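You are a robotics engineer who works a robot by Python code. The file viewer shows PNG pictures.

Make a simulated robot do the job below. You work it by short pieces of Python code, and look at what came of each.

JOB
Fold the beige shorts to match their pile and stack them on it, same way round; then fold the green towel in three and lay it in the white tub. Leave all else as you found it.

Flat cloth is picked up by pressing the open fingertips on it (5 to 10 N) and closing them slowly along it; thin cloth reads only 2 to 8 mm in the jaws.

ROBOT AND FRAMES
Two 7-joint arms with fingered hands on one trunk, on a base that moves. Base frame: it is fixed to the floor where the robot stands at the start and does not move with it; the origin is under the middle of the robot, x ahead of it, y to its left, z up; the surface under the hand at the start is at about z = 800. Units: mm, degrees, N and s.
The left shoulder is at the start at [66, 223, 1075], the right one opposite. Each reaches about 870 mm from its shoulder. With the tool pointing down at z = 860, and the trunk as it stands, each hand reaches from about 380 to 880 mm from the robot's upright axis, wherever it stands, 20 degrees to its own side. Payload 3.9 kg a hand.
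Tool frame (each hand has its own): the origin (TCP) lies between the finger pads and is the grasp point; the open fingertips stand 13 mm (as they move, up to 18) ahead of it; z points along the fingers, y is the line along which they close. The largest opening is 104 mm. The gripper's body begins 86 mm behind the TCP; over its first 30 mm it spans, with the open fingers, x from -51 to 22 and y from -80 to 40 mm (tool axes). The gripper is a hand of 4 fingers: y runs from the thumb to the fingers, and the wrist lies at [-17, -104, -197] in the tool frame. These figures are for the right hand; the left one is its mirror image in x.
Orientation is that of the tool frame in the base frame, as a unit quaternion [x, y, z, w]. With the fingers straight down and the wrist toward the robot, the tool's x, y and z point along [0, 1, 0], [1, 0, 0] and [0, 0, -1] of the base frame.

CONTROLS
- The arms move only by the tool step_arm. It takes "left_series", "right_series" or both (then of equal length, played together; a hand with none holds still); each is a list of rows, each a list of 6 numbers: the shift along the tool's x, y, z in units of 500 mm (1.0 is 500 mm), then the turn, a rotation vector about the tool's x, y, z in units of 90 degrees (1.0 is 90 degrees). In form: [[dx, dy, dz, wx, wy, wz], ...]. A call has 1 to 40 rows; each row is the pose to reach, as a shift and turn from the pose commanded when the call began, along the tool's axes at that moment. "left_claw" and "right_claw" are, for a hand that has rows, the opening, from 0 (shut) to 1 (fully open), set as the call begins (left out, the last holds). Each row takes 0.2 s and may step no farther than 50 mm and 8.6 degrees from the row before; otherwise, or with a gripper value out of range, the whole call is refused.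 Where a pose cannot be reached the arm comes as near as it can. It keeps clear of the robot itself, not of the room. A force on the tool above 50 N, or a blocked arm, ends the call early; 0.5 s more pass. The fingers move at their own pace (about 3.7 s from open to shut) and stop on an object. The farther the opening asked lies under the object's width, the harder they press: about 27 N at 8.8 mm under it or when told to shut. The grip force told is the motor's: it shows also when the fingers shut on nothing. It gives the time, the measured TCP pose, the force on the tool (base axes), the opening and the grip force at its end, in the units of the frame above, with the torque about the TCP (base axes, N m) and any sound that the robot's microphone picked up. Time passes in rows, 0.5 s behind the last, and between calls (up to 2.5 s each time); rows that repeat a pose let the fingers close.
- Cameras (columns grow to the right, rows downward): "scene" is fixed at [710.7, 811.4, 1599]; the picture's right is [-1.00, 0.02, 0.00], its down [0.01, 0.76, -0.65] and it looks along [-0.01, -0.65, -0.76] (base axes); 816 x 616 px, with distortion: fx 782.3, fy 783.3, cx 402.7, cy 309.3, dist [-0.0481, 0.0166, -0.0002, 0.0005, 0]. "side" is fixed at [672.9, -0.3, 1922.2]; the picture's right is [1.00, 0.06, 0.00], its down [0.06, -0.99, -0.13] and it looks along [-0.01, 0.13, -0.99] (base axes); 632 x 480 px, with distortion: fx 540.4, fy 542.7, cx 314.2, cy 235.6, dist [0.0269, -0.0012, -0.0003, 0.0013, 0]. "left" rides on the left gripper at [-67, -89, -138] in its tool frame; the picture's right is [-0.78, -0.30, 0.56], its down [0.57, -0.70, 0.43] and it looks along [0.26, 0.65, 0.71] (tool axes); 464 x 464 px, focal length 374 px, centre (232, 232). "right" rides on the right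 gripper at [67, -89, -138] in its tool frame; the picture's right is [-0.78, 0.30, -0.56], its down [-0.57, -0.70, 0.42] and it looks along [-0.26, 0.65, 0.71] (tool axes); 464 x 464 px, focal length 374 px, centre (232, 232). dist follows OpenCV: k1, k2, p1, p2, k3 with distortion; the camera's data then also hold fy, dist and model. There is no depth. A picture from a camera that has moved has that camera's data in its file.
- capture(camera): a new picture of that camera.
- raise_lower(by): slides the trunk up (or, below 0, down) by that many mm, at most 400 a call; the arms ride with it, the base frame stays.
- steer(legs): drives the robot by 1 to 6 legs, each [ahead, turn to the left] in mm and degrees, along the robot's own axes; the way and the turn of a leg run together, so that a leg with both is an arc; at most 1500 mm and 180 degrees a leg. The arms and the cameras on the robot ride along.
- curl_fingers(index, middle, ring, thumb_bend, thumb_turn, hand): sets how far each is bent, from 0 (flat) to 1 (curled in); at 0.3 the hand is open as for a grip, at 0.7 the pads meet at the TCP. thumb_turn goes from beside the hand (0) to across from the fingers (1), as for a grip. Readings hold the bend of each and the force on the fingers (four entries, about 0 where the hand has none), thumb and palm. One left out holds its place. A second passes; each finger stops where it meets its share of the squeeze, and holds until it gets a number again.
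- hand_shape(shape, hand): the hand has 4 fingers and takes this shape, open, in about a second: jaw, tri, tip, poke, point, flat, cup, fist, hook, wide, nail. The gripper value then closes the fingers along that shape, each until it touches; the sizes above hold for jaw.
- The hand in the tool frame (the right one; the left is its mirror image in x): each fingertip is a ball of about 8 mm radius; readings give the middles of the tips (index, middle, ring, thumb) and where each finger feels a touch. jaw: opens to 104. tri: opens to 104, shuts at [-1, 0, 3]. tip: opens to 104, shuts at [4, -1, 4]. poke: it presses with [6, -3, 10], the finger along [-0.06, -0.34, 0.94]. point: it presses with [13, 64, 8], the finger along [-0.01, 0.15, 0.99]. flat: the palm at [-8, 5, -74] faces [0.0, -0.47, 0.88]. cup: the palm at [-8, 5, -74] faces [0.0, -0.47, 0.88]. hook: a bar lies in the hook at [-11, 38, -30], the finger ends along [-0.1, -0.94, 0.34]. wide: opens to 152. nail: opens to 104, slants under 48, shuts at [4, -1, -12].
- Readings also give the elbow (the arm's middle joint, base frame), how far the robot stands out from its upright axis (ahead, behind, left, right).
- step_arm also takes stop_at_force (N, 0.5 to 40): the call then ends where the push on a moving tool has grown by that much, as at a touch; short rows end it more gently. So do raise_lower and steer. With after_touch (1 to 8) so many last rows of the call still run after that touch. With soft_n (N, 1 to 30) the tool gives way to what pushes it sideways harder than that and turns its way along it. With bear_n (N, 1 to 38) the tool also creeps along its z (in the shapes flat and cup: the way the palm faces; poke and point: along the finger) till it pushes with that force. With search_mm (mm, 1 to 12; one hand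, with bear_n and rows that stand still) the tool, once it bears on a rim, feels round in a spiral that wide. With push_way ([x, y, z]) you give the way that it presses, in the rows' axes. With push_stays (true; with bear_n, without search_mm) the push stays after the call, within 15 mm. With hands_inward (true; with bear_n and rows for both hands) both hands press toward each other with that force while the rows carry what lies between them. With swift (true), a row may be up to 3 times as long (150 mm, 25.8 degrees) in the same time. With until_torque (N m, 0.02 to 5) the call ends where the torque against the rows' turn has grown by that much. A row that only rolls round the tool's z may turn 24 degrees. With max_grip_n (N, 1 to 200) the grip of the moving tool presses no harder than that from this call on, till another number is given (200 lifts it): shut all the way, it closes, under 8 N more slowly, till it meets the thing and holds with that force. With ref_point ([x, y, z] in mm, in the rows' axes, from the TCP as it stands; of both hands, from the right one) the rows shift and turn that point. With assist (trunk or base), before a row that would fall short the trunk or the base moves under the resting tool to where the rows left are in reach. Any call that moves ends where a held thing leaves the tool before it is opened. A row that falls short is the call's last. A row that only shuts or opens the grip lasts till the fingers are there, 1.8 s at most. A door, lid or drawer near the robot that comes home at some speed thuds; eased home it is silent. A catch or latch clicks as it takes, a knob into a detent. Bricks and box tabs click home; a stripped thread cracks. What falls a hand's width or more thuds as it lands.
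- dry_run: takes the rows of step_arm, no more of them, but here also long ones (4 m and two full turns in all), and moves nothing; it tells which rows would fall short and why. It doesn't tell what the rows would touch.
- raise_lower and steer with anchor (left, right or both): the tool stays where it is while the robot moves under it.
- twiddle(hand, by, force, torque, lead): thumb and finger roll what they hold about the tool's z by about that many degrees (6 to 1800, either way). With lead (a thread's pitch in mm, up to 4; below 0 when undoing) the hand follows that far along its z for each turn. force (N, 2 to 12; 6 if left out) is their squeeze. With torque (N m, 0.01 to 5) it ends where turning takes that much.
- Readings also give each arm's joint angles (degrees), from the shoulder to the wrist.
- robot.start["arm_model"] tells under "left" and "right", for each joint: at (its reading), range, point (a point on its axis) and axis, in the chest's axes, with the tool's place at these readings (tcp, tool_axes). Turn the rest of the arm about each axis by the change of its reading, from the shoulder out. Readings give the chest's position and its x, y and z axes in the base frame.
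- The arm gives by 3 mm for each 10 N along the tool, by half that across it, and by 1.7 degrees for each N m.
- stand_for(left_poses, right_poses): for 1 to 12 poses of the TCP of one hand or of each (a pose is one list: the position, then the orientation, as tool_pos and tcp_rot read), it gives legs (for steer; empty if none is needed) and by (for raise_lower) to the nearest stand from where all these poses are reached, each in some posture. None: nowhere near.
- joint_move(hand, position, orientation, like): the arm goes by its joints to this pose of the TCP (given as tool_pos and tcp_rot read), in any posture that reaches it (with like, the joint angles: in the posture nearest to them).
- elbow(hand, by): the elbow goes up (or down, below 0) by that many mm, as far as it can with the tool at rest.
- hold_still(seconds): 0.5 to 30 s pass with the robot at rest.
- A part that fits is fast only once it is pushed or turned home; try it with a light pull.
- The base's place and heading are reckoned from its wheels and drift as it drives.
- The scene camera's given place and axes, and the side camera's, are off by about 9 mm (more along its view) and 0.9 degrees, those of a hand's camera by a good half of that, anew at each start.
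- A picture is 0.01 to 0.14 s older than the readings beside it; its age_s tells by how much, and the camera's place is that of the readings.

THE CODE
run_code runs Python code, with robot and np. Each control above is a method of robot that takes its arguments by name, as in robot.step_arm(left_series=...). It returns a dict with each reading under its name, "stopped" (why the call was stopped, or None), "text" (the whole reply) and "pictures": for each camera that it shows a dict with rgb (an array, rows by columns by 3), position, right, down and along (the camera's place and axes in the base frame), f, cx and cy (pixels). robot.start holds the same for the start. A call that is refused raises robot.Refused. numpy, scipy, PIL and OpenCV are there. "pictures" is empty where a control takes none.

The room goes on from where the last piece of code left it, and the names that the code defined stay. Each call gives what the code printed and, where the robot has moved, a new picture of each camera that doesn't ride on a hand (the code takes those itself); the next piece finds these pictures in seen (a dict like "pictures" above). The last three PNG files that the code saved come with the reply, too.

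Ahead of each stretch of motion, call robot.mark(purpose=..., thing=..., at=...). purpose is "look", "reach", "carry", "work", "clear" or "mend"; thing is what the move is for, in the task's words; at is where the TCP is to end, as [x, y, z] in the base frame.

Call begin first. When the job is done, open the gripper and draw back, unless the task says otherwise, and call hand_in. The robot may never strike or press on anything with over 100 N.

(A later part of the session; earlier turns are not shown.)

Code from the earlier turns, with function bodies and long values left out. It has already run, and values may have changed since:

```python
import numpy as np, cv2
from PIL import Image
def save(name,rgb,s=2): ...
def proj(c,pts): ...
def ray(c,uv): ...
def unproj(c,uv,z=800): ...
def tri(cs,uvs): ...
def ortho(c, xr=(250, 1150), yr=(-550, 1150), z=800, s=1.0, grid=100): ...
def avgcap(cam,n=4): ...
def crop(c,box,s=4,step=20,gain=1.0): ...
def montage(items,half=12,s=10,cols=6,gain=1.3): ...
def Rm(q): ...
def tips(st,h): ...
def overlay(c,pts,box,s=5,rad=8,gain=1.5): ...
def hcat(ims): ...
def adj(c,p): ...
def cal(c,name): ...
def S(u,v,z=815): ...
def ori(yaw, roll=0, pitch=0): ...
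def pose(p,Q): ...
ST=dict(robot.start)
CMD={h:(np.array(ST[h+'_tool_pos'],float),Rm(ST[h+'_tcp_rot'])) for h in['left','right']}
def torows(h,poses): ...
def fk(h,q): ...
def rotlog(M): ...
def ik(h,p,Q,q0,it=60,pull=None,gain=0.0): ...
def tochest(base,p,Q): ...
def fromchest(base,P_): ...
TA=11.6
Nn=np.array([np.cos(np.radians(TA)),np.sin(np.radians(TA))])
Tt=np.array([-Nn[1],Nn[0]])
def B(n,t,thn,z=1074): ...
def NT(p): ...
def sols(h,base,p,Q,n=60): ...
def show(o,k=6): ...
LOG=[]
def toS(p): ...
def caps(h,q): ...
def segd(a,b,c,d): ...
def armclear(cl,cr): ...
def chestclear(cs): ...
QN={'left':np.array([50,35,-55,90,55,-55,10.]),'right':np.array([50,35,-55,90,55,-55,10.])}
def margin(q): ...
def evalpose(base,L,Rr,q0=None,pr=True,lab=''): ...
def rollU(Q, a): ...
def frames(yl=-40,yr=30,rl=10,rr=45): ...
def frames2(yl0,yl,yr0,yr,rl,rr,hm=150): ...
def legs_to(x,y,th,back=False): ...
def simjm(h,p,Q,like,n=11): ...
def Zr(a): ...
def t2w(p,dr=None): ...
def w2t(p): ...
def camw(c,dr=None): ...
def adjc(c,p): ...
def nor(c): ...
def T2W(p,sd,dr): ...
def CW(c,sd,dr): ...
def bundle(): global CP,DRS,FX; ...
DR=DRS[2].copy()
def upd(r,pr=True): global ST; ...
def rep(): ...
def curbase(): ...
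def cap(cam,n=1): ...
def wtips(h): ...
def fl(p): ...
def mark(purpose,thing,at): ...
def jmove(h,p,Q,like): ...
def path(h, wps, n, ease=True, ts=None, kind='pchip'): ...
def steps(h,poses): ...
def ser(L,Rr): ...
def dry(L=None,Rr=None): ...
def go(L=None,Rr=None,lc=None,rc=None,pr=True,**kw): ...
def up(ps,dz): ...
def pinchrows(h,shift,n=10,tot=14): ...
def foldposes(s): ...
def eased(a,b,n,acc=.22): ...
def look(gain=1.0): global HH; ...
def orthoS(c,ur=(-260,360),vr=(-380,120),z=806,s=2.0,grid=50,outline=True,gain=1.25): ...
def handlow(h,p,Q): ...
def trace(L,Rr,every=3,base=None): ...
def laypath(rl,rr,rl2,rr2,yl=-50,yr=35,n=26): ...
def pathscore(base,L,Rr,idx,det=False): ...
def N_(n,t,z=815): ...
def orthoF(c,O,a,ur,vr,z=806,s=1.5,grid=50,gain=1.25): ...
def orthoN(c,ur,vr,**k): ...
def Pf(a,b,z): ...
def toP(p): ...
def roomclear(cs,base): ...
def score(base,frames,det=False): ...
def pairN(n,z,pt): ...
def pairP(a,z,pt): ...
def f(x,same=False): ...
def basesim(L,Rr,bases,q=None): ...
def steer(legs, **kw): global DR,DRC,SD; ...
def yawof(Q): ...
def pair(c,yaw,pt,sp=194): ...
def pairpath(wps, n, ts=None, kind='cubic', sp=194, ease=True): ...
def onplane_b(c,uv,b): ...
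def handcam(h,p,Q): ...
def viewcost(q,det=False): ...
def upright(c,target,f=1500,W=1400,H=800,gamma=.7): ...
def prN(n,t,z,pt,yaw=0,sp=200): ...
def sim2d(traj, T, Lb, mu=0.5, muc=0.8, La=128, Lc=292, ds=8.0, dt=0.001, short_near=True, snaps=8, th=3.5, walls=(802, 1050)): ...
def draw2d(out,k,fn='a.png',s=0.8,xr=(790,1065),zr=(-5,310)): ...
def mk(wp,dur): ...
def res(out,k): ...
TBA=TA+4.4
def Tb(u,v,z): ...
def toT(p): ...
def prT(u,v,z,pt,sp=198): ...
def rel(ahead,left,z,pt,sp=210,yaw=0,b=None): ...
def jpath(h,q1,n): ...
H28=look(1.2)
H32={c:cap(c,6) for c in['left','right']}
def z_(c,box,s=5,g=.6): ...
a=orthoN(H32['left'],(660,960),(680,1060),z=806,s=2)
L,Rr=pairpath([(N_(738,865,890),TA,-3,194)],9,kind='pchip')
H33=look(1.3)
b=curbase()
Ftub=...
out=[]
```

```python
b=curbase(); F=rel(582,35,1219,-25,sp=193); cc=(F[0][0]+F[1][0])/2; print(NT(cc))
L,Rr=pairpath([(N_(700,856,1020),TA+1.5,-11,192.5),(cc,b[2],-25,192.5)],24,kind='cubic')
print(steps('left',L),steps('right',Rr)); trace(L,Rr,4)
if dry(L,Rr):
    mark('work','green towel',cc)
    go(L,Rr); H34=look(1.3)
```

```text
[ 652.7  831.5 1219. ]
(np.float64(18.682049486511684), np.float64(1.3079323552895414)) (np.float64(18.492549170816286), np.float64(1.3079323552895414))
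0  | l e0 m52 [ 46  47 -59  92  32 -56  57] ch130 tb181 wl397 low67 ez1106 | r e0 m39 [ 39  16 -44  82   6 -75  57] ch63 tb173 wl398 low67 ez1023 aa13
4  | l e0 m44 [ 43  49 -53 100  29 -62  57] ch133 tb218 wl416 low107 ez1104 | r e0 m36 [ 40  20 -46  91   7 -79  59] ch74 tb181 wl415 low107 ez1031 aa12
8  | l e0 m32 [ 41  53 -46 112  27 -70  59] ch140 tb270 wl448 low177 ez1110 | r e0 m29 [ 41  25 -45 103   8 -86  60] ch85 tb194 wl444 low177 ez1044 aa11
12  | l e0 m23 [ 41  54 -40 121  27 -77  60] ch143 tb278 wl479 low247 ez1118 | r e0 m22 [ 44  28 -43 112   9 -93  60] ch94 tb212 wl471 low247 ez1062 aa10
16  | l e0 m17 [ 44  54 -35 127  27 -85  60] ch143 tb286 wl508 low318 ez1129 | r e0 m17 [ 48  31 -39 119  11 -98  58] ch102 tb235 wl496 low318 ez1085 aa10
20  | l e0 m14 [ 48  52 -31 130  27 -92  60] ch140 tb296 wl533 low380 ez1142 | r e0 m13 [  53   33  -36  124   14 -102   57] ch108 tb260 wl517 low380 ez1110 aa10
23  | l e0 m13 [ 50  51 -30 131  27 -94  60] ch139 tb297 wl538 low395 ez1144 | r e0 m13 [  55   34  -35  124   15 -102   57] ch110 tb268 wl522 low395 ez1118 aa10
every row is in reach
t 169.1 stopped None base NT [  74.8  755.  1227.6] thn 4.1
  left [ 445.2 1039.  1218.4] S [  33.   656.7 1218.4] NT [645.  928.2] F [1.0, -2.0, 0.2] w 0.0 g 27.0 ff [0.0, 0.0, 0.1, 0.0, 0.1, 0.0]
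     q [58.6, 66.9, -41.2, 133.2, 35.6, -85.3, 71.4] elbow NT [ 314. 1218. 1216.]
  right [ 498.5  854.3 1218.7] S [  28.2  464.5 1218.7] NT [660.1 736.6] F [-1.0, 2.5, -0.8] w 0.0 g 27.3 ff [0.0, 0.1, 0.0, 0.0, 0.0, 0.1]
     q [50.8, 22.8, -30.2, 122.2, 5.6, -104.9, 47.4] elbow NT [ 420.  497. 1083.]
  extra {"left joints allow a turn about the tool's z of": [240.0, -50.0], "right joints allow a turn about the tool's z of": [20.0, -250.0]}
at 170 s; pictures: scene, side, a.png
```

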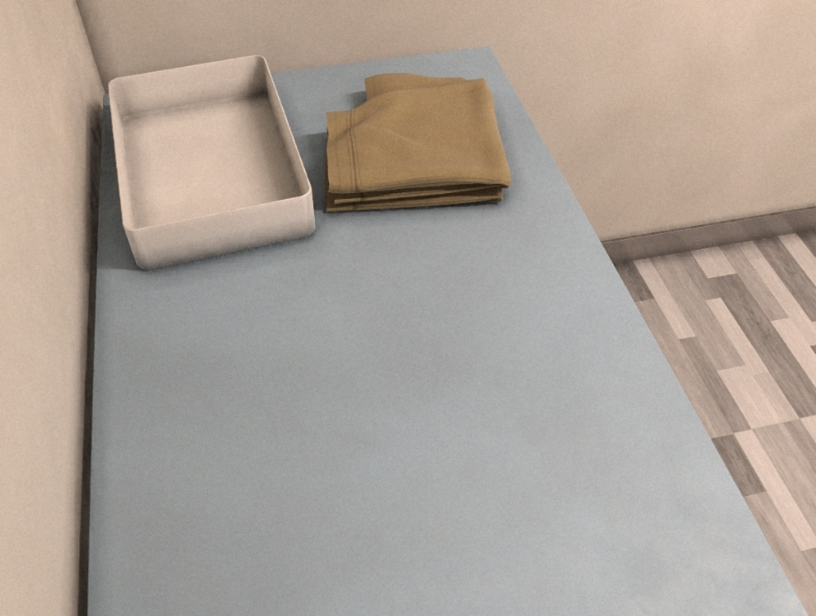

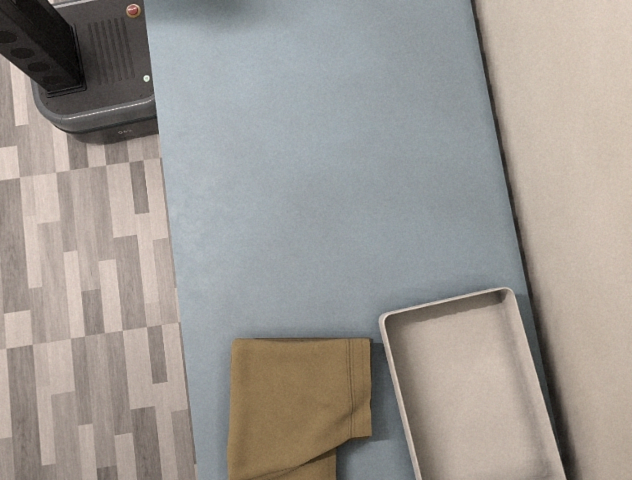

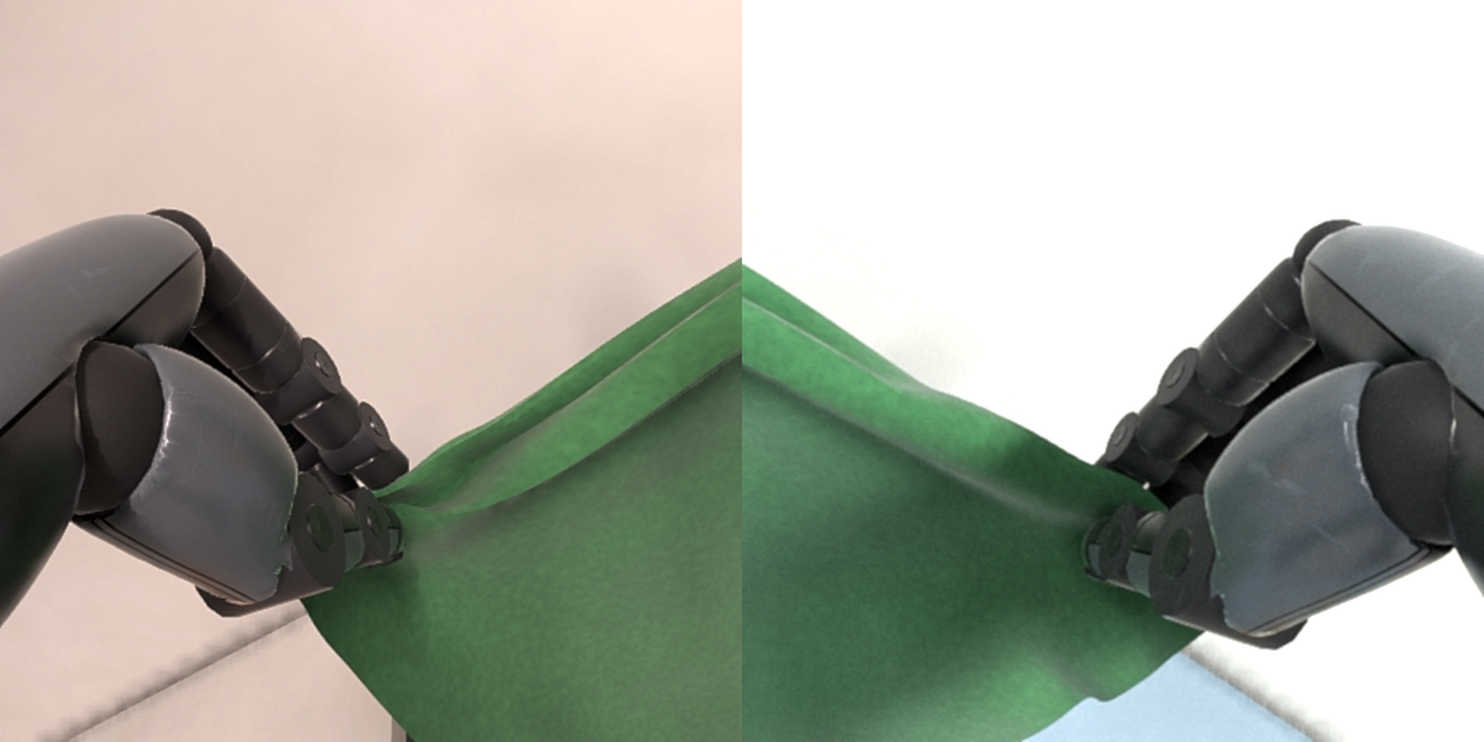

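```python
mark('carry','green towel',Tb(-60,0,1215))
steer([[0,-94.1/.981],[700,0],[322,93/.981]])
H35=look(1.2)
```

```text
drift guess [44.7 12.  -0.3]
t 183.0 stopped None base NT [ 256.5 -140.5 1227.6] thn 2.9
  left [ 809.3  187.4 1218.9] S [ 124.1 -265.  1218.9] NT [830.4  20.8] F [0.7, -2.1, 0.2] w 0.0 g 27.2 ff [0.0, 0.1, 0.1, 0.1, 0.0, 0.0]
     q [58.4, 66.8, -40.9, 133.1, 35.7, -85.2, 71.3] elbow NT [ 505.  316. 1216.]
  right [ 858.5    1.4 1218.8] S [ 115.1 -457.1 1218.8] NT [ 841.2 -171.2] F [-1.0, 2.9, -0.9] w 0.0 g 26.9 ff [0.1, 0.0, 0.0, 0.0, 0.0, 0.0]
     q [50.8, 22.7, -30.2, 122.2, 5.6, -104.9, 47.4] elbow NT [ 596. -405. 1083.]
  extra {'cut short': 'leg 3'}
at 184 s; pictures: scene, side, a.png
```

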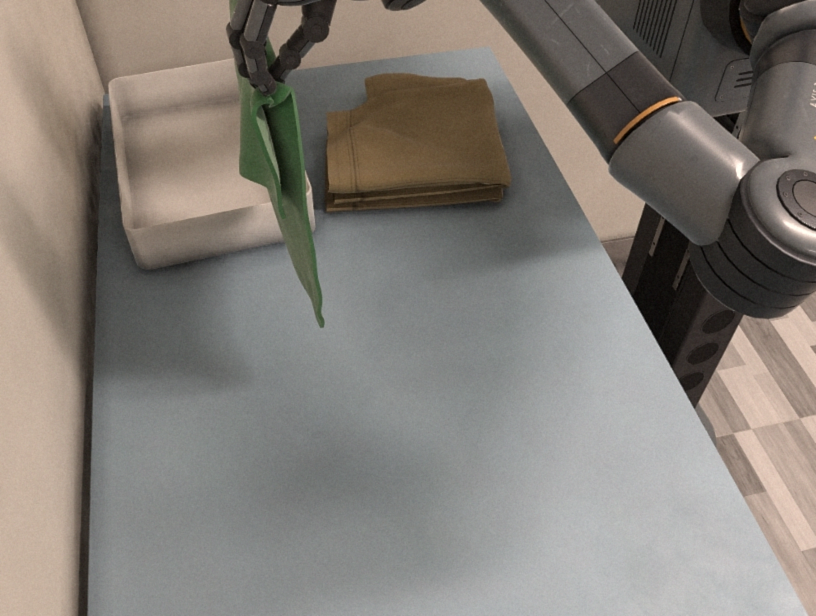

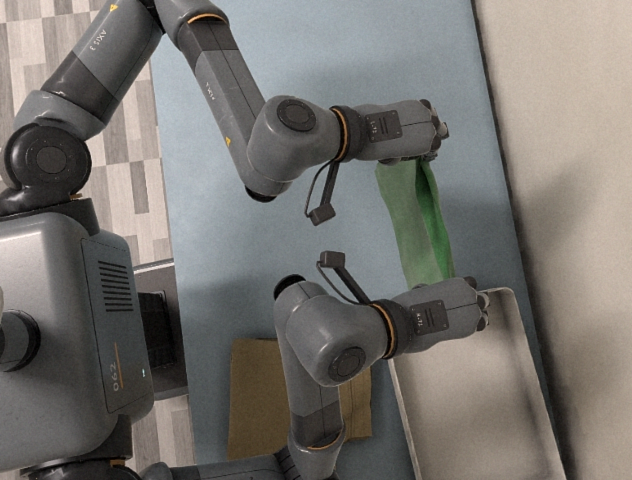

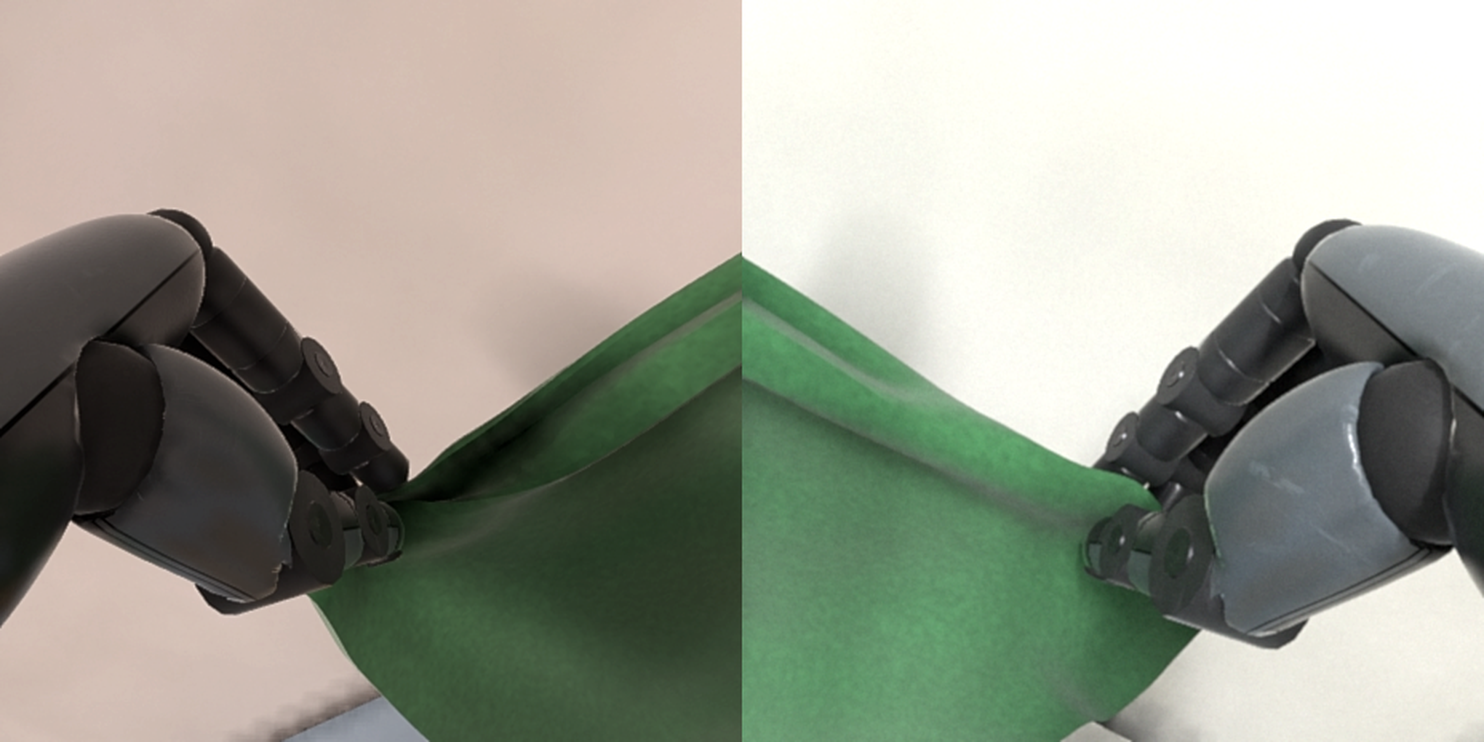

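```python
print(ST['text'][:300]); print('...'); print(ST['text'][-700:])
Sc3=cap('scene',4); Sd3=cap('side',4)
pts=np.vstack([wtips('left'),wtips('right')])
hc=[handcam(h,*CMD[h])['position'] for h in('left','right')]
a=overlay(Sc3,pts,(180,0,400,340),3); b=overlay(Sd3,np.vstack([pts,hc]),(240,70,520,410),3)
hcat([a,b]).save('a.png')
```

```text
clock: 183.0
left_tool_pos: [763.1, 178.1, 1218.9]
left_tcp_rot: [0.596, 0.773, 0.173, 0.133]
left_ft_force: [0.7, -2.1, 0.2]
left_torque: [-0.09, 0.04, -0.1]
left_grip_width: 0.0
left_grasp_force: 27.2
left_shape: jaw
left_bend: [0.7, 0.7, 0.72, 0.68, 1.0]
left_finger forces: [0.0, 0.1, 0.1, 0.1, 0
...
.132]
right_ft_force: [-1.0, 2.9, -0.9]
right_torque: [0.05, -0.11, -0.04]
right_grip_width: 0.0
right_grasp_force: 26.9
right_shape: jaw
right_bend: [0.7, 0.71, 0.72, 0.66, 1.0]
right_finger forces: [0.1, 0.0, 0.0, 0.0, 0.0, 0.0]
right_fingertips: [[6.7, 3.4, 3.9], [-11.3, 2.4, 4.7], [-28.6, 0.2, 1.2], [0.1, -13.4, 3.1]]
right_joint angles: [50.8, 22.7, -30.2, 122.2, 5.6, -104.9, 47.4]
right_elbow: [622.0, -287.1, 1082.9]
trunk travel left (down, up): [-680.0, 260.0]
robot x, y, heading: [233.8, -97.5, 15.0]
stands out: [610.0, 240.0, 520.0, 350.0]
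chest position: [234.8, -98.1, 1227.6]
chest axes: [[0.9669, 0.255, -0.0004], [-0.255, 0.9669, -0.0002], [0.0004, 0.0003, 1.0]]
cut short: leg 3
at 184 s; pictures: a.png
```

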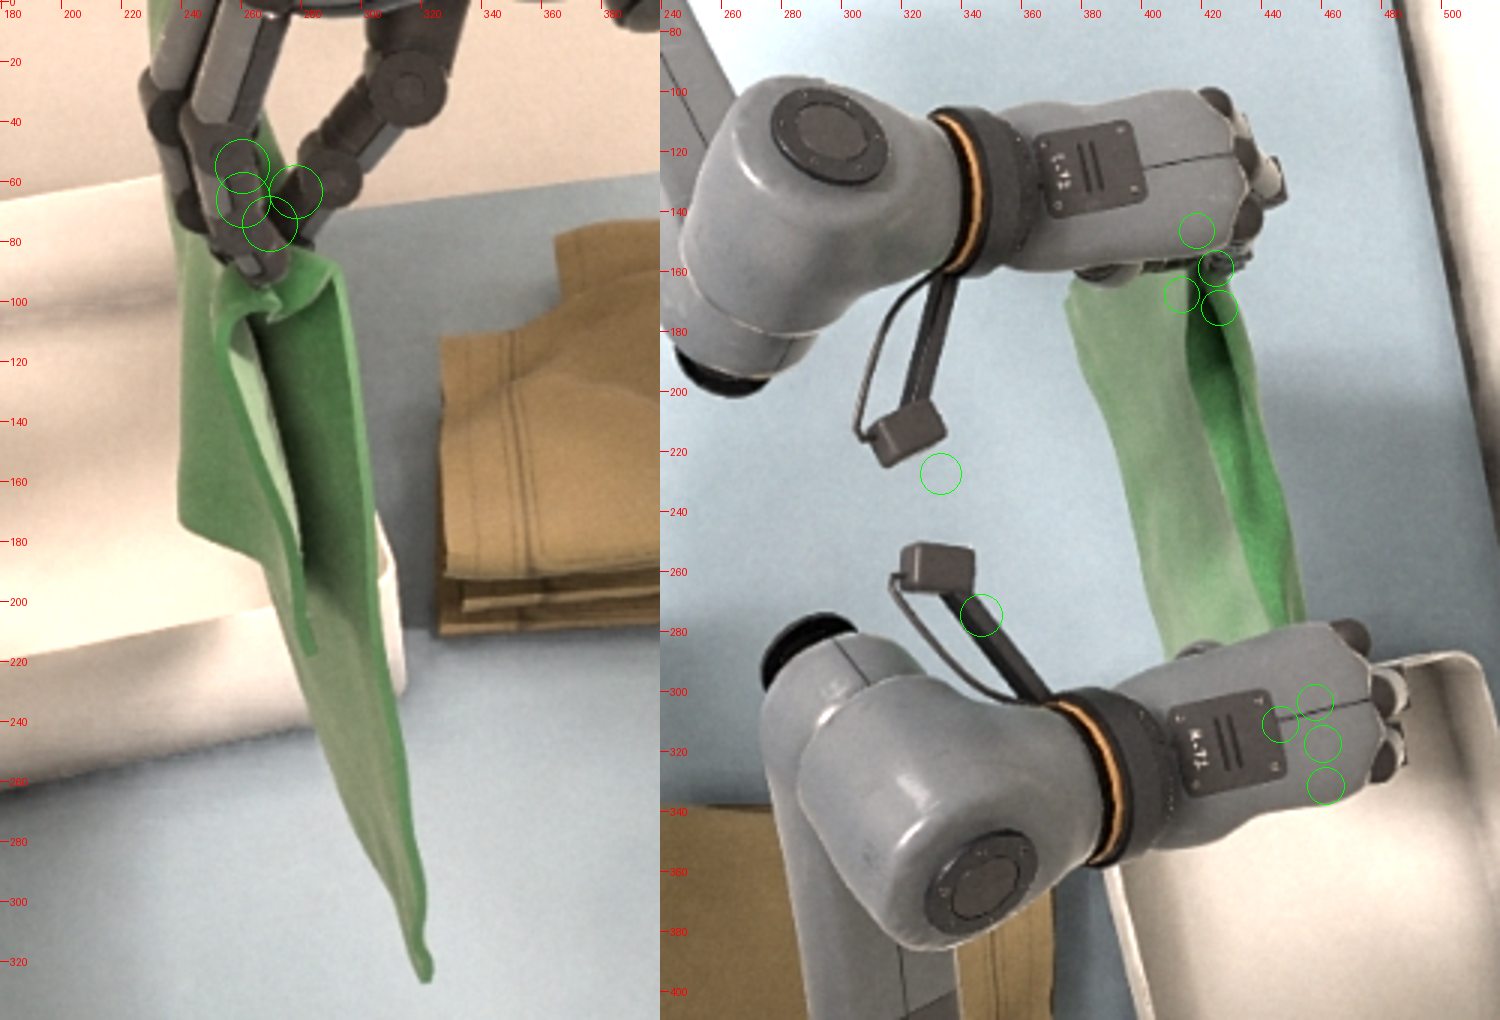

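```python
print([l for l in ST['text'].split('\n') if not l.startswith(('left_','right_'))])
print([ (s.get('clock'),s.get('cut short')) for s in LOG if 'cut short' in s])
c0=H28['side']
s0=[s for s in LOG if abs(s['clock']-137.4)<.3][-1]
hc0=[H28[h]['position'] for h in('left','right')]
a=overlay(c0,hc0,(150,190,230,310),7,gain=1.2); b=overlay(Sd3,[cap(h)['position'] for h in('left','right')],(290,180,370,300),7,gain=1.2)
hcat([a,b]).save('a.png')
crop(Sc3,(560,100,816,460),3,gain=1.8).save('b.png')
print(NT(np.array(hc0)),NT(np.array([cap(h)['position'] for h in('left','right')])))
```

```text
['clock: 183.0', 'trunk travel left (down, up): [-680.0, 260.0]', 'robot x, y, heading: [233.8, -97.5, 15.0]', 'stands out: [610.0, 240.0, 520.0, 350.0]', 'chest position: [234.8, -98.1, 1227.6]', 'chest axes: [[0.9669, 0.255, -0.0004], [-0.255, 0.9669, -0.0002], [0.0004, 0.0003, 1.0]]', 'cut short: leg 3']
[(183.0, 'leg 3')]
[[ 500.6   -5.  1128. ]
 [ 500.9  -85.2 1126. ]] [[ 694.4  -53.7 1304.9]
 [ 701.4 -109.6 1302.8]]
at 184 s; pictures: a.png, b.png
```

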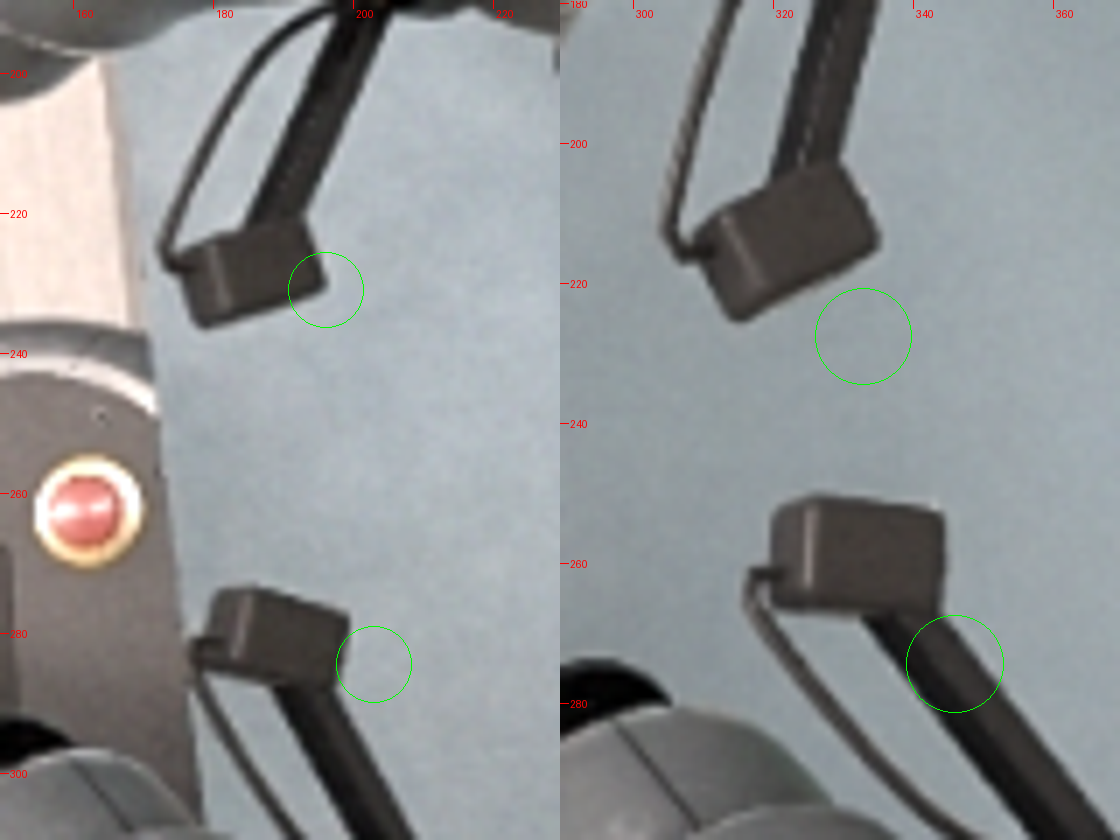

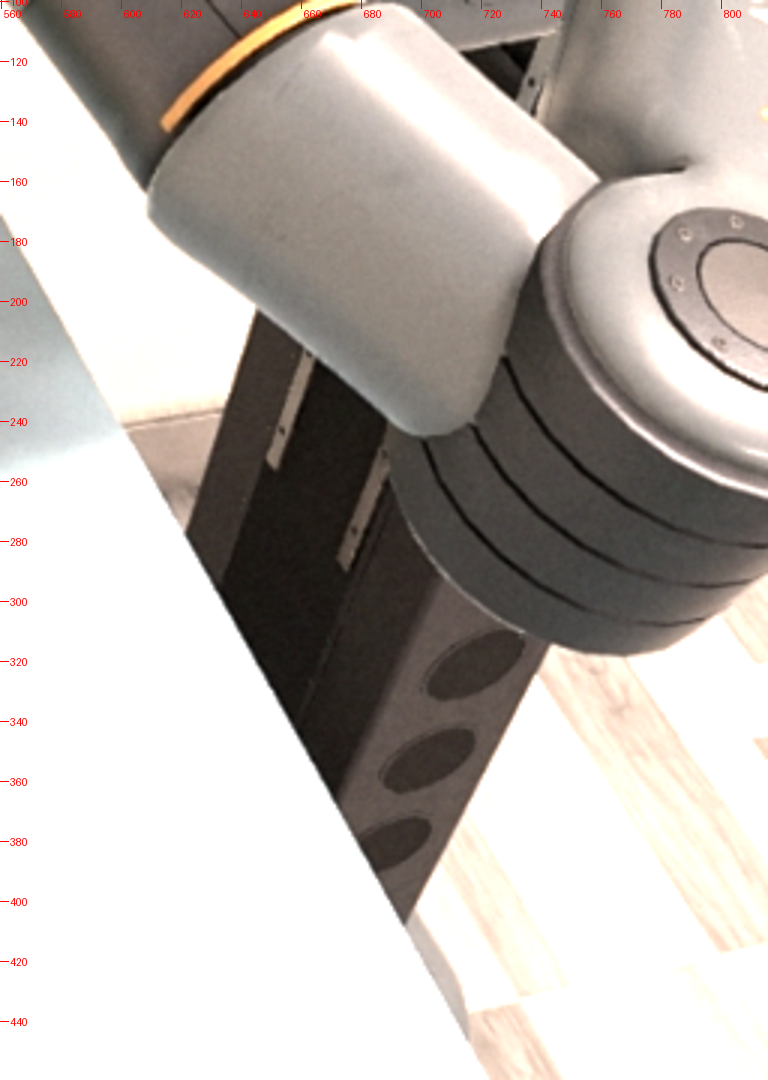

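```python
DR=DR+np.r_[5*Nn+12*Tt,0][:3] if len(Nn)==2 else DR
upd(ST)
def atT(c,uv,t):
    d=ray(c,uv)[0]; p=np.asarray(c['position']); s=(t-NT(p)[1])/NT(d)[1]; return NT(p+s*d)
tl=NT(CMD['left'][0])[1]+42
for nm,uv in(('long corner',(321,326)),('short corner',(283,217)),('top near',(291,90)),('top far',(255,103))): print(nm,atT(Sc3,uv,tl).round())
b=curbase(); print(score(b,Ftub,True).round())
for dth in(-4,-8,-12): print(dth,score((b[0],b[1],b[2]+dth,b[3]),Ftub,True).min(0).round())
for dz in(-60,-30,30): print(dz,score((b[0],b[1],b[2],b[3]+dz),Ftub,True).min(0).round())
```

```text
t 183.0 stopped None base NT [ 261.5 -128.5 1227.6] thn 2.9
  left [ 811.8  200.1 1218.9] S [ 130.3 -253.5 1218.9] NT [835.4  32.8] F [0.7, -2.1, 0.2] w 0.0 g 27.2 ff [0.0, 0.1, 0.1, 0.1, 0.0, 0.0]
     q [58.4, 66.8, -40.9, 133.1, 35.7, -85.2, 71.3] elbow NT [ 510.  328. 1216.]
  right [ 861.    14.2 1218.8] S [ 121.3 -445.7 1218.8] NT [ 846.2 -159.2] F [-1.0, 2.9, -0.9] w 0.0 g 26.9 ff [0.1, 0.0, 0.0, 0.0, 0.0, 0.0]
     q [50.8, 22.7, -30.2, 122.2, 5.6, -104.9, 47.4] elbow NT [ 601. -393. 1083.]
  extra {'cut short': 'leg 3'}
long corner [811.  75. 898.]
short corner [ 836.   75. 1074.]
top near [ 815.   75. 1216.]
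top far [ 846.   75. 1208.]
[[ 40. 159.  67. 372. 300.  58. 260. 149. 265.  71.  52.]
 [ 51. 150.  61. 327. 276.  70. 248. 153. 259.  61.  52.]
 [ 79.  83.  58. 335. 186. 129. 189. 158. 304.  56.  52.]
 [ 49. -11.  43. 248. 129. 190. 128. 137. 266. 100.  52.]
 [ 68.  66.  43. 222. 206. 141. 177. 146. 232.  75.  52.]
 [ 61.  54.  31. 157. 231. 150. 168. 142. 160.  82.  52.]
 [ 62.  63.  34. 175. 230. 143. 175. 153. 175.  62.  52.]]
-4 [ 32.  21.  39. 157. 129.  65. 115. 129. 160.  42.  52.]
-8 [ 24.  45.  47. 157. 129.  72. 101. 120. 160.  29.  52.]
-12 [ 17.  66.  56. 157. 129.  80.  85. 111. 160.  26.  52.]
-60 [ 35.  16.  41. 158. 129.  69. 142. 146. 160.  47.  52.]
-30 [ 37.   5.  36. 158. 129.  63. 135. 142. 160.  53.  52.]
30 [ 38. -35.  25. 157. 129.  55. 118. 132. 160.  60.  52.]
at 184 s; pictures: none, as the robot has not moved
```

```python
SP=192.5
def W(u,z,pt,v=0): return (Tb(u,v,z),TBA,pt,SP)
wps=[W(-62,1222,-26,150),W(-52,1215,-26,10),W(-50,1140,-22),W(0,1095,-22),W(100,968,-35),W(20,900,-18),W(-24,828,-8),W(-45,832,0)]
L,Rr=pairpath(wps,40,kind='pchip',ease=False,ts=np.arange(1,9)/8)
trace(L,Rr,5); print(dry(L,Rr))
b=curbase(); print('trunk -60'); trace(L,Rr,5,base=(b[0],b[1],b[2],b[3]-60))
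```

```text
0  | l e0 m13 [ 62  60 -44 131  32 -90  73] ch147 tb360 wl348 low396 ez1210 | r e0 m12 [  48   26  -27  125    9 -103   45] ch95 tb228 wl246 low396 ez1078 aa10
5  | l e0 m13 [  76   32  -56  114   22 -102   78] ch105 tb356 wl336 low397 ez1206 | r e0 m15 [ 34  40  -5 129  26 -92  33] ch124 tb217 wl159 low397 ez1067 aa10
10  | l e0 m16 [ 83  13 -60  92  18 -99  80] ch75 tb362 wl318 low383 ez1212 | r e0 m22 [ 25  46  10 122  38 -83  21] ch139 tb216 wl121 low383 ez1066 aa10
15  | l e0 m19 [ 76  10 -63  89  14 -96  81] ch70 tb318 wl305 low307 ez1168 | r e0 m23 [ 17  45   7 121  36 -76  20] ch138 tb195 wl119 low307 ez1045 aa10
20  | l e0 m30 [ 73   7 -66  74  10 -82  81] ch65 tb302 wl243 low252 ez1152 | r e0 m37 [ 21  44  -3 107  31 -62  21] ch133 tb196 wl130 low252 ez1046 aa10
25  | l e0 m19 [ 69  -4 -80  39  -6 -56 100] ch42 tb152 wl186 low126 ez1119 | r e0 m56 [ 22  33 -11  83  17 -29  20] ch107 tb162 wl169 low126 ez1012 aa10
30  | l e0 m22 [ 60  -1 -74  56   4 -67  88] ch40 tb148 wl238 low62 ez1084 | r e0 m51 [ 13  41 -15  93  25 -45  23] ch127 tb160 wl140 low62 ez1017 aa10
35  | l e0 m20 [ 56  -3 -73  55   9 -67  85] ch31 tb118 wl256 low8 ez1066 | r e0 m51 [ 11  44 -20  93  29 -48  24] ch133 tb118 wl128 low8 ez1023 aa10
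39  | l e0 m20 [ 56  -3 -70  57  15 -70  80] ch32 tb130 wl257 low14 ez1068 | r e0 m49 [ 13  48 -22  95  35 -54  26] ch141 tb130 wl114 low14 ez1040 aa10
every row is in reach
True
trunk -60
0  | l e0 m16 [ 70  60 -41 128  41 -94  70] ch144 tb330 wl348 low396 ez1180 | r e0 m6 [  57   25  -22  121   13 -109   43] ch97 tb209 wl265 low396 ez1059 aa10
5  | l e0 m12 [  84   33  -53  111   30 -103   76] ch104 tb337 wl336 low397 ez1190 | r e0 m15 [  45   40   -2  125   29 -100   31] ch124 tb194 wl173 low397 ez1044 aa10
10  | l e0 m14 [  91   14  -58   89   26 -101   78] ch74 tb340 wl318 low383 ez1197 | r e0 m25 [ 35  48  11 119  41 -90  21] ch141 tb190 wl126 low383 ez1040 aa10
15  | l e0 m17 [ 83  11 -60  88  21 -98  80] ch73 tb300 wl305 low307 ez1150 | r e0 m25 [ 25  47   9 119  40 -83  21] ch141 tb162 wl117 low307 ez1012 aa10
20  | l e0 m30 [ 80   9 -63  76  16 -85  79] ch69 tb278 wl243 low252 ez1128 | r e0 m36 [ 27  47  -1 108  35 -69  21] ch138 tb161 wl124 low252 ez1011 aa10
25  | l e0 m24 [ 73   1 -76  49  -2 -62  94] ch53 tb152 wl186 low126 ez1079 | r e0 m56 [ 24  37 -10  88  20 -37  21] ch117 tb119 wl162 low126 ez969 aa10
30  | l e0 m25 [ 64   2 -70  64   8 -73  84] ch50 tb148 wl238 low62 ez1042 | r e0 m44 [ 15  45 -13 100  29 -52  24] ch136 tb126 wl123 low62 ez976 aa10
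35  | l e0 m23 [ 59   0 -69  64  12 -75  81] ch42 tb118 wl256 low8 ez1020 | r e0 m44 [ 12  49 -17 100  33 -55  26] ch142 tb118 wl111 low8 ez982 aa10
39  | l e0 m23 [ 59   0 -66  66  17 -78  78] ch42 tb130 wl257 low14 ez1022 | r e0 m43 [ 15  53 -19 101  39 -61  27] ch149 tb130 wl100 low14 ez999 aa10
at 184 s; pictures: scene, side
```

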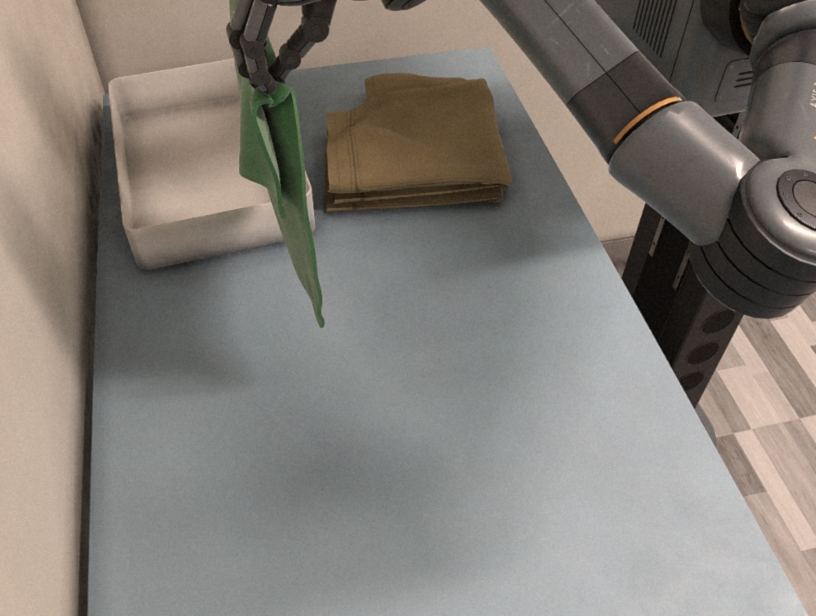

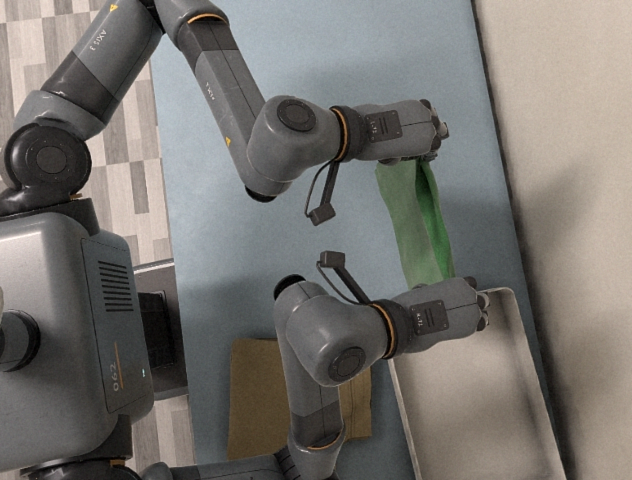

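```python
L,Rr=pairpath([W(-60,1224,-25,150),W(-50,1216,-25,0)],20,kind='cubic')
print(steps('left',L))
if dry(L,Rr):
    mark('carry','green towel',Tb(-50,0,1146))
    go(L,Rr)
    Sc4=cap('scene',1); Sd4=cap('side',1)
    hcat([crop(Sc4,(90,0,400,300),3,gain=1.4),crop(Sd4,(330,180,632,480),3,gain=1.3)]).save('a.png')
```

```text
(np.float64(19.096829203144058), np.float64(0.4084724598112338))
every row is in reach
t 188.4 stopped None base NT [ 261.1 -129.1 1227. ] thn 2.9
  left [ 903.7  -83.8 1216.7] S [ 132.6 -551.9 1216.7] NT [ 868.4 -263.8] F [0.9, -1.8, -0.1] w 0.0 g 27.4 ff [0.0, 0.0, 0.0, 0.0, 0.0, 0.1]
     q [90.3, 15.6, -65.1, 91.1, 27.1, -97.4, 85.0] elbow NT [ 631.   70. 1250.]
  right [ 956.9 -268.2 1215.4] S [ 127.9 -743.9 1215.4] NT [ 883.4 -455.2] F [-0.6, 3.0, -0.2] w 0.0 g 26.7 ff [0.1, 0.0, 0.0, 0.1, 0.0, 0.1]
     q [30.0, 38.0, 13.5, 120.2, 34.1, -89.4, 14.0] elbow NT [ 520. -507. 1054.]
  extra {"left joints allow a turn about the tool's z of": [140.0, -50.0], "right joints allow a turn about the tool's z of": [20.0, -200.0]}
at 189 s; pictures: scene, side, a.png
```

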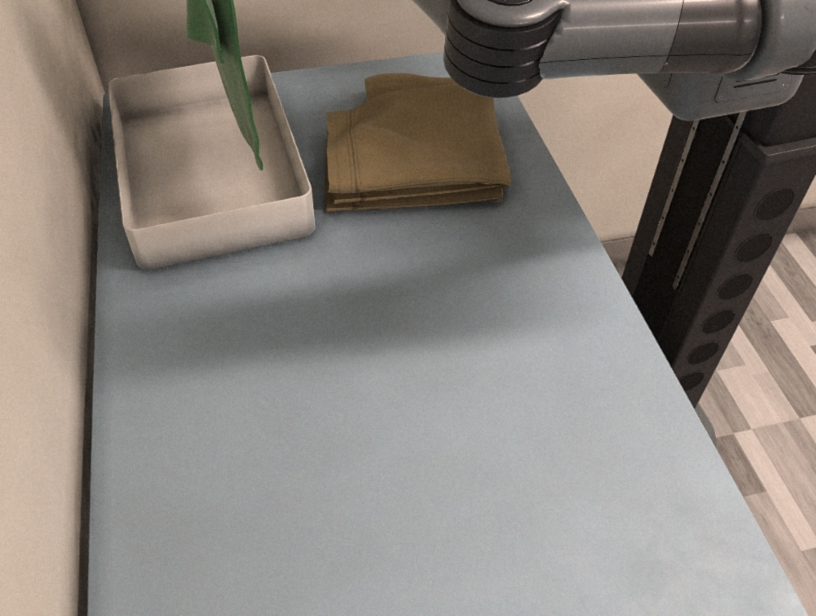

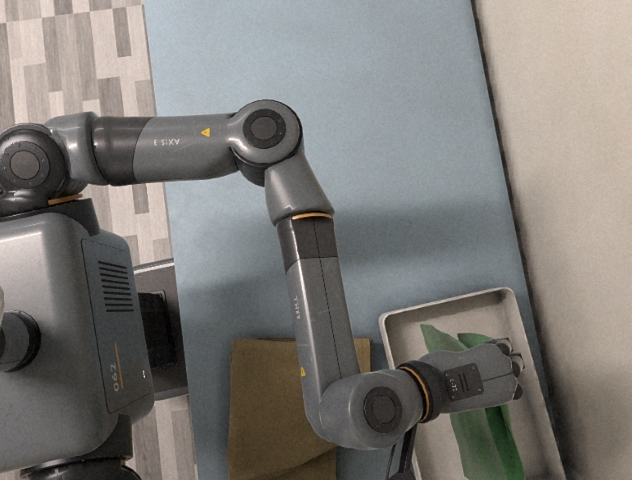

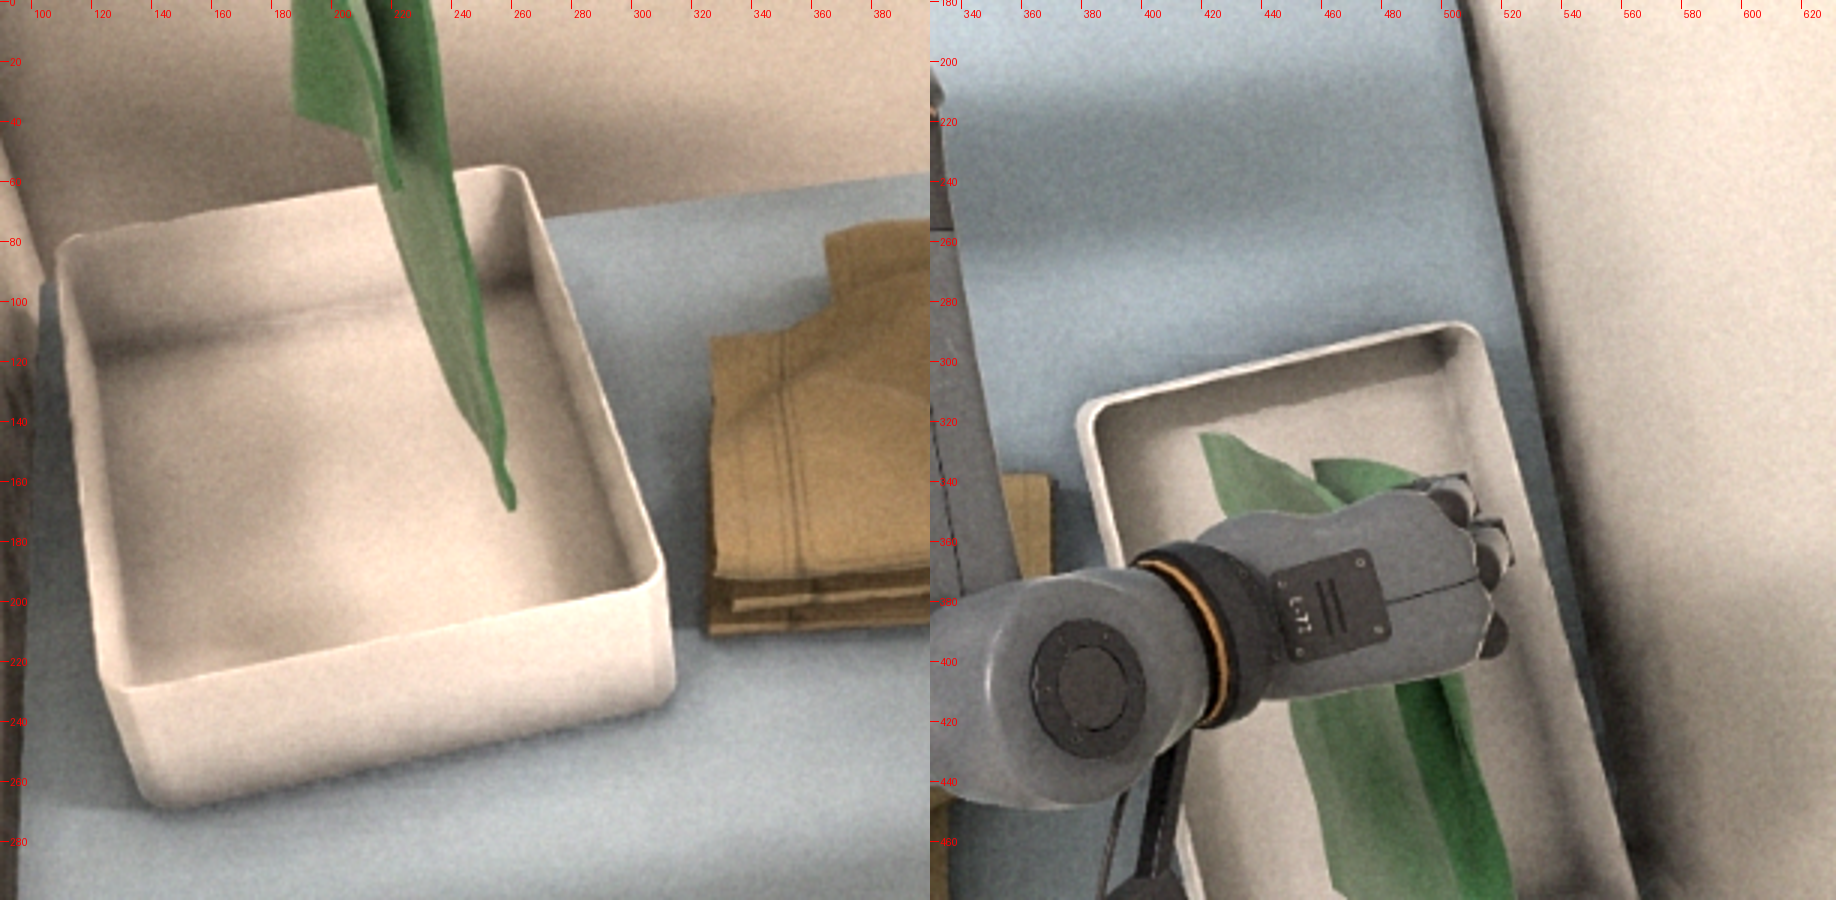

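```python
Sc4=cap('scene',4); Sd4=cap('side',4)
for nm,u1,u2 in(('long L',(260.0,169.3),(419.3,323.8)),('short L',(222.3,62),(456.8,332.6))):
    X,e=tri([Sc4,Sd4],[u1,u2]); print(nm,toT(X).round(1),np.round(e,1))
for z in(895,900):
  print([toT(unproj(Sd4,uv,z))[0].round() .tolist() for uv in((419.3,323.8),(428,350),(450,413),(457,450),(464,476))])
print(toT(CMD['left'][0]),toT(CMD['right'][0]))
hcat([crop(Sc4,(170,0,290,190),5,gain=1.5),crop(Sd4,(400,300,550,480),5,gain=1.4)]).save('a.png')
```

```text
long L [-66.2 158.4 914.8] [1.6 1.6]
short L [ -42.3  145.2 1076.5] [1. 1.]
[[-64.0, 157.0, 895.0], [-60.0, 107.0, 895.0], [-49.0, -12.0, 895.0], [-53.0, -77.0, 895.0], [-53.0, -123.0, 895.0]]
[[-65.0, 158.0, 900.0], [-61.0, 108.0, 900.0], [-50.0, -10.0, 900.0], [-54.0, -75.0, 900.0], [-54.0, -121.0, 900.0]]
[ -51.    94.9 1216.7] [ -50.7  -97.1 1215.4]
at 189 s; pictures: a.png
```

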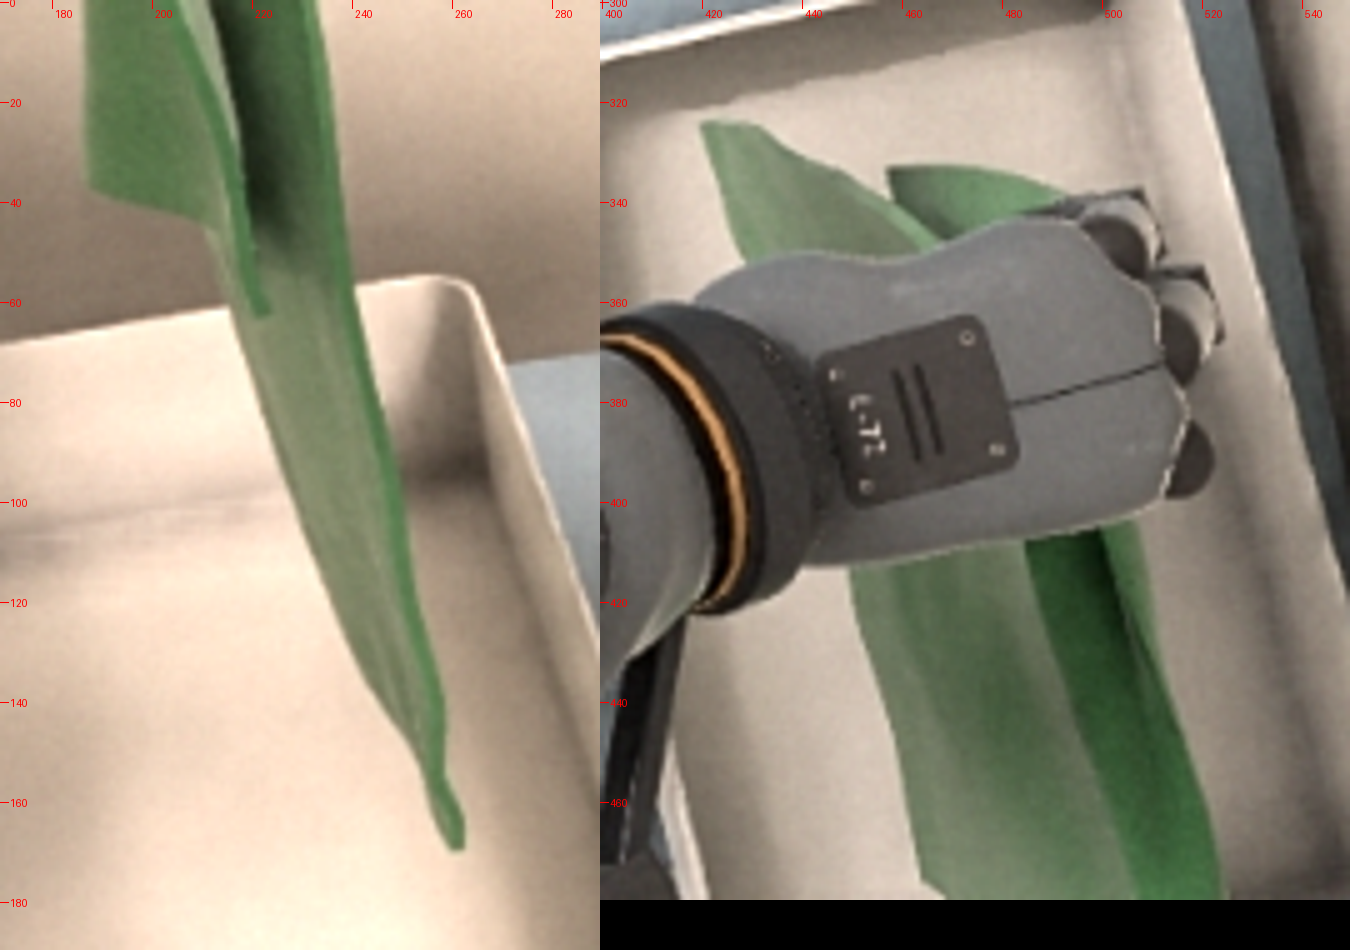

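```python
U0=926
wp=[(-51,343,-25),(-60,316,-25),(-28,297,-25),(12,270,-26),(58,222,-30),(96,168,-35),(78,150,-32),(35,115,-22),(-3,72,-13),(-24,26,-7)]
tr,T=mk([(u+U0,z,p) for u,z,p in wp],[.8,.6,.6,.7,.9,.6,.6,.6,.8])
out,k=sim2d(tr,T+.3,[9,12,16,22],La=140,Lc=302,snaps=10,dt=.0008,short_near=False,walls=(800,1052),ds=7.); draw2d(out,k,s=.7); res(out,k)
```

```text
long end 864 fold 1019 short end 1021 (max 1021) top 11
 long end 864 fold 1017 short end 1019 (max 1019) top 13
 long end 865 fold 1019 short end 1028 (max 1028) top 16
 long end 865 fold 1022 short end 1035 (max 1035) top 20
at 189 s; pictures: a.png
```

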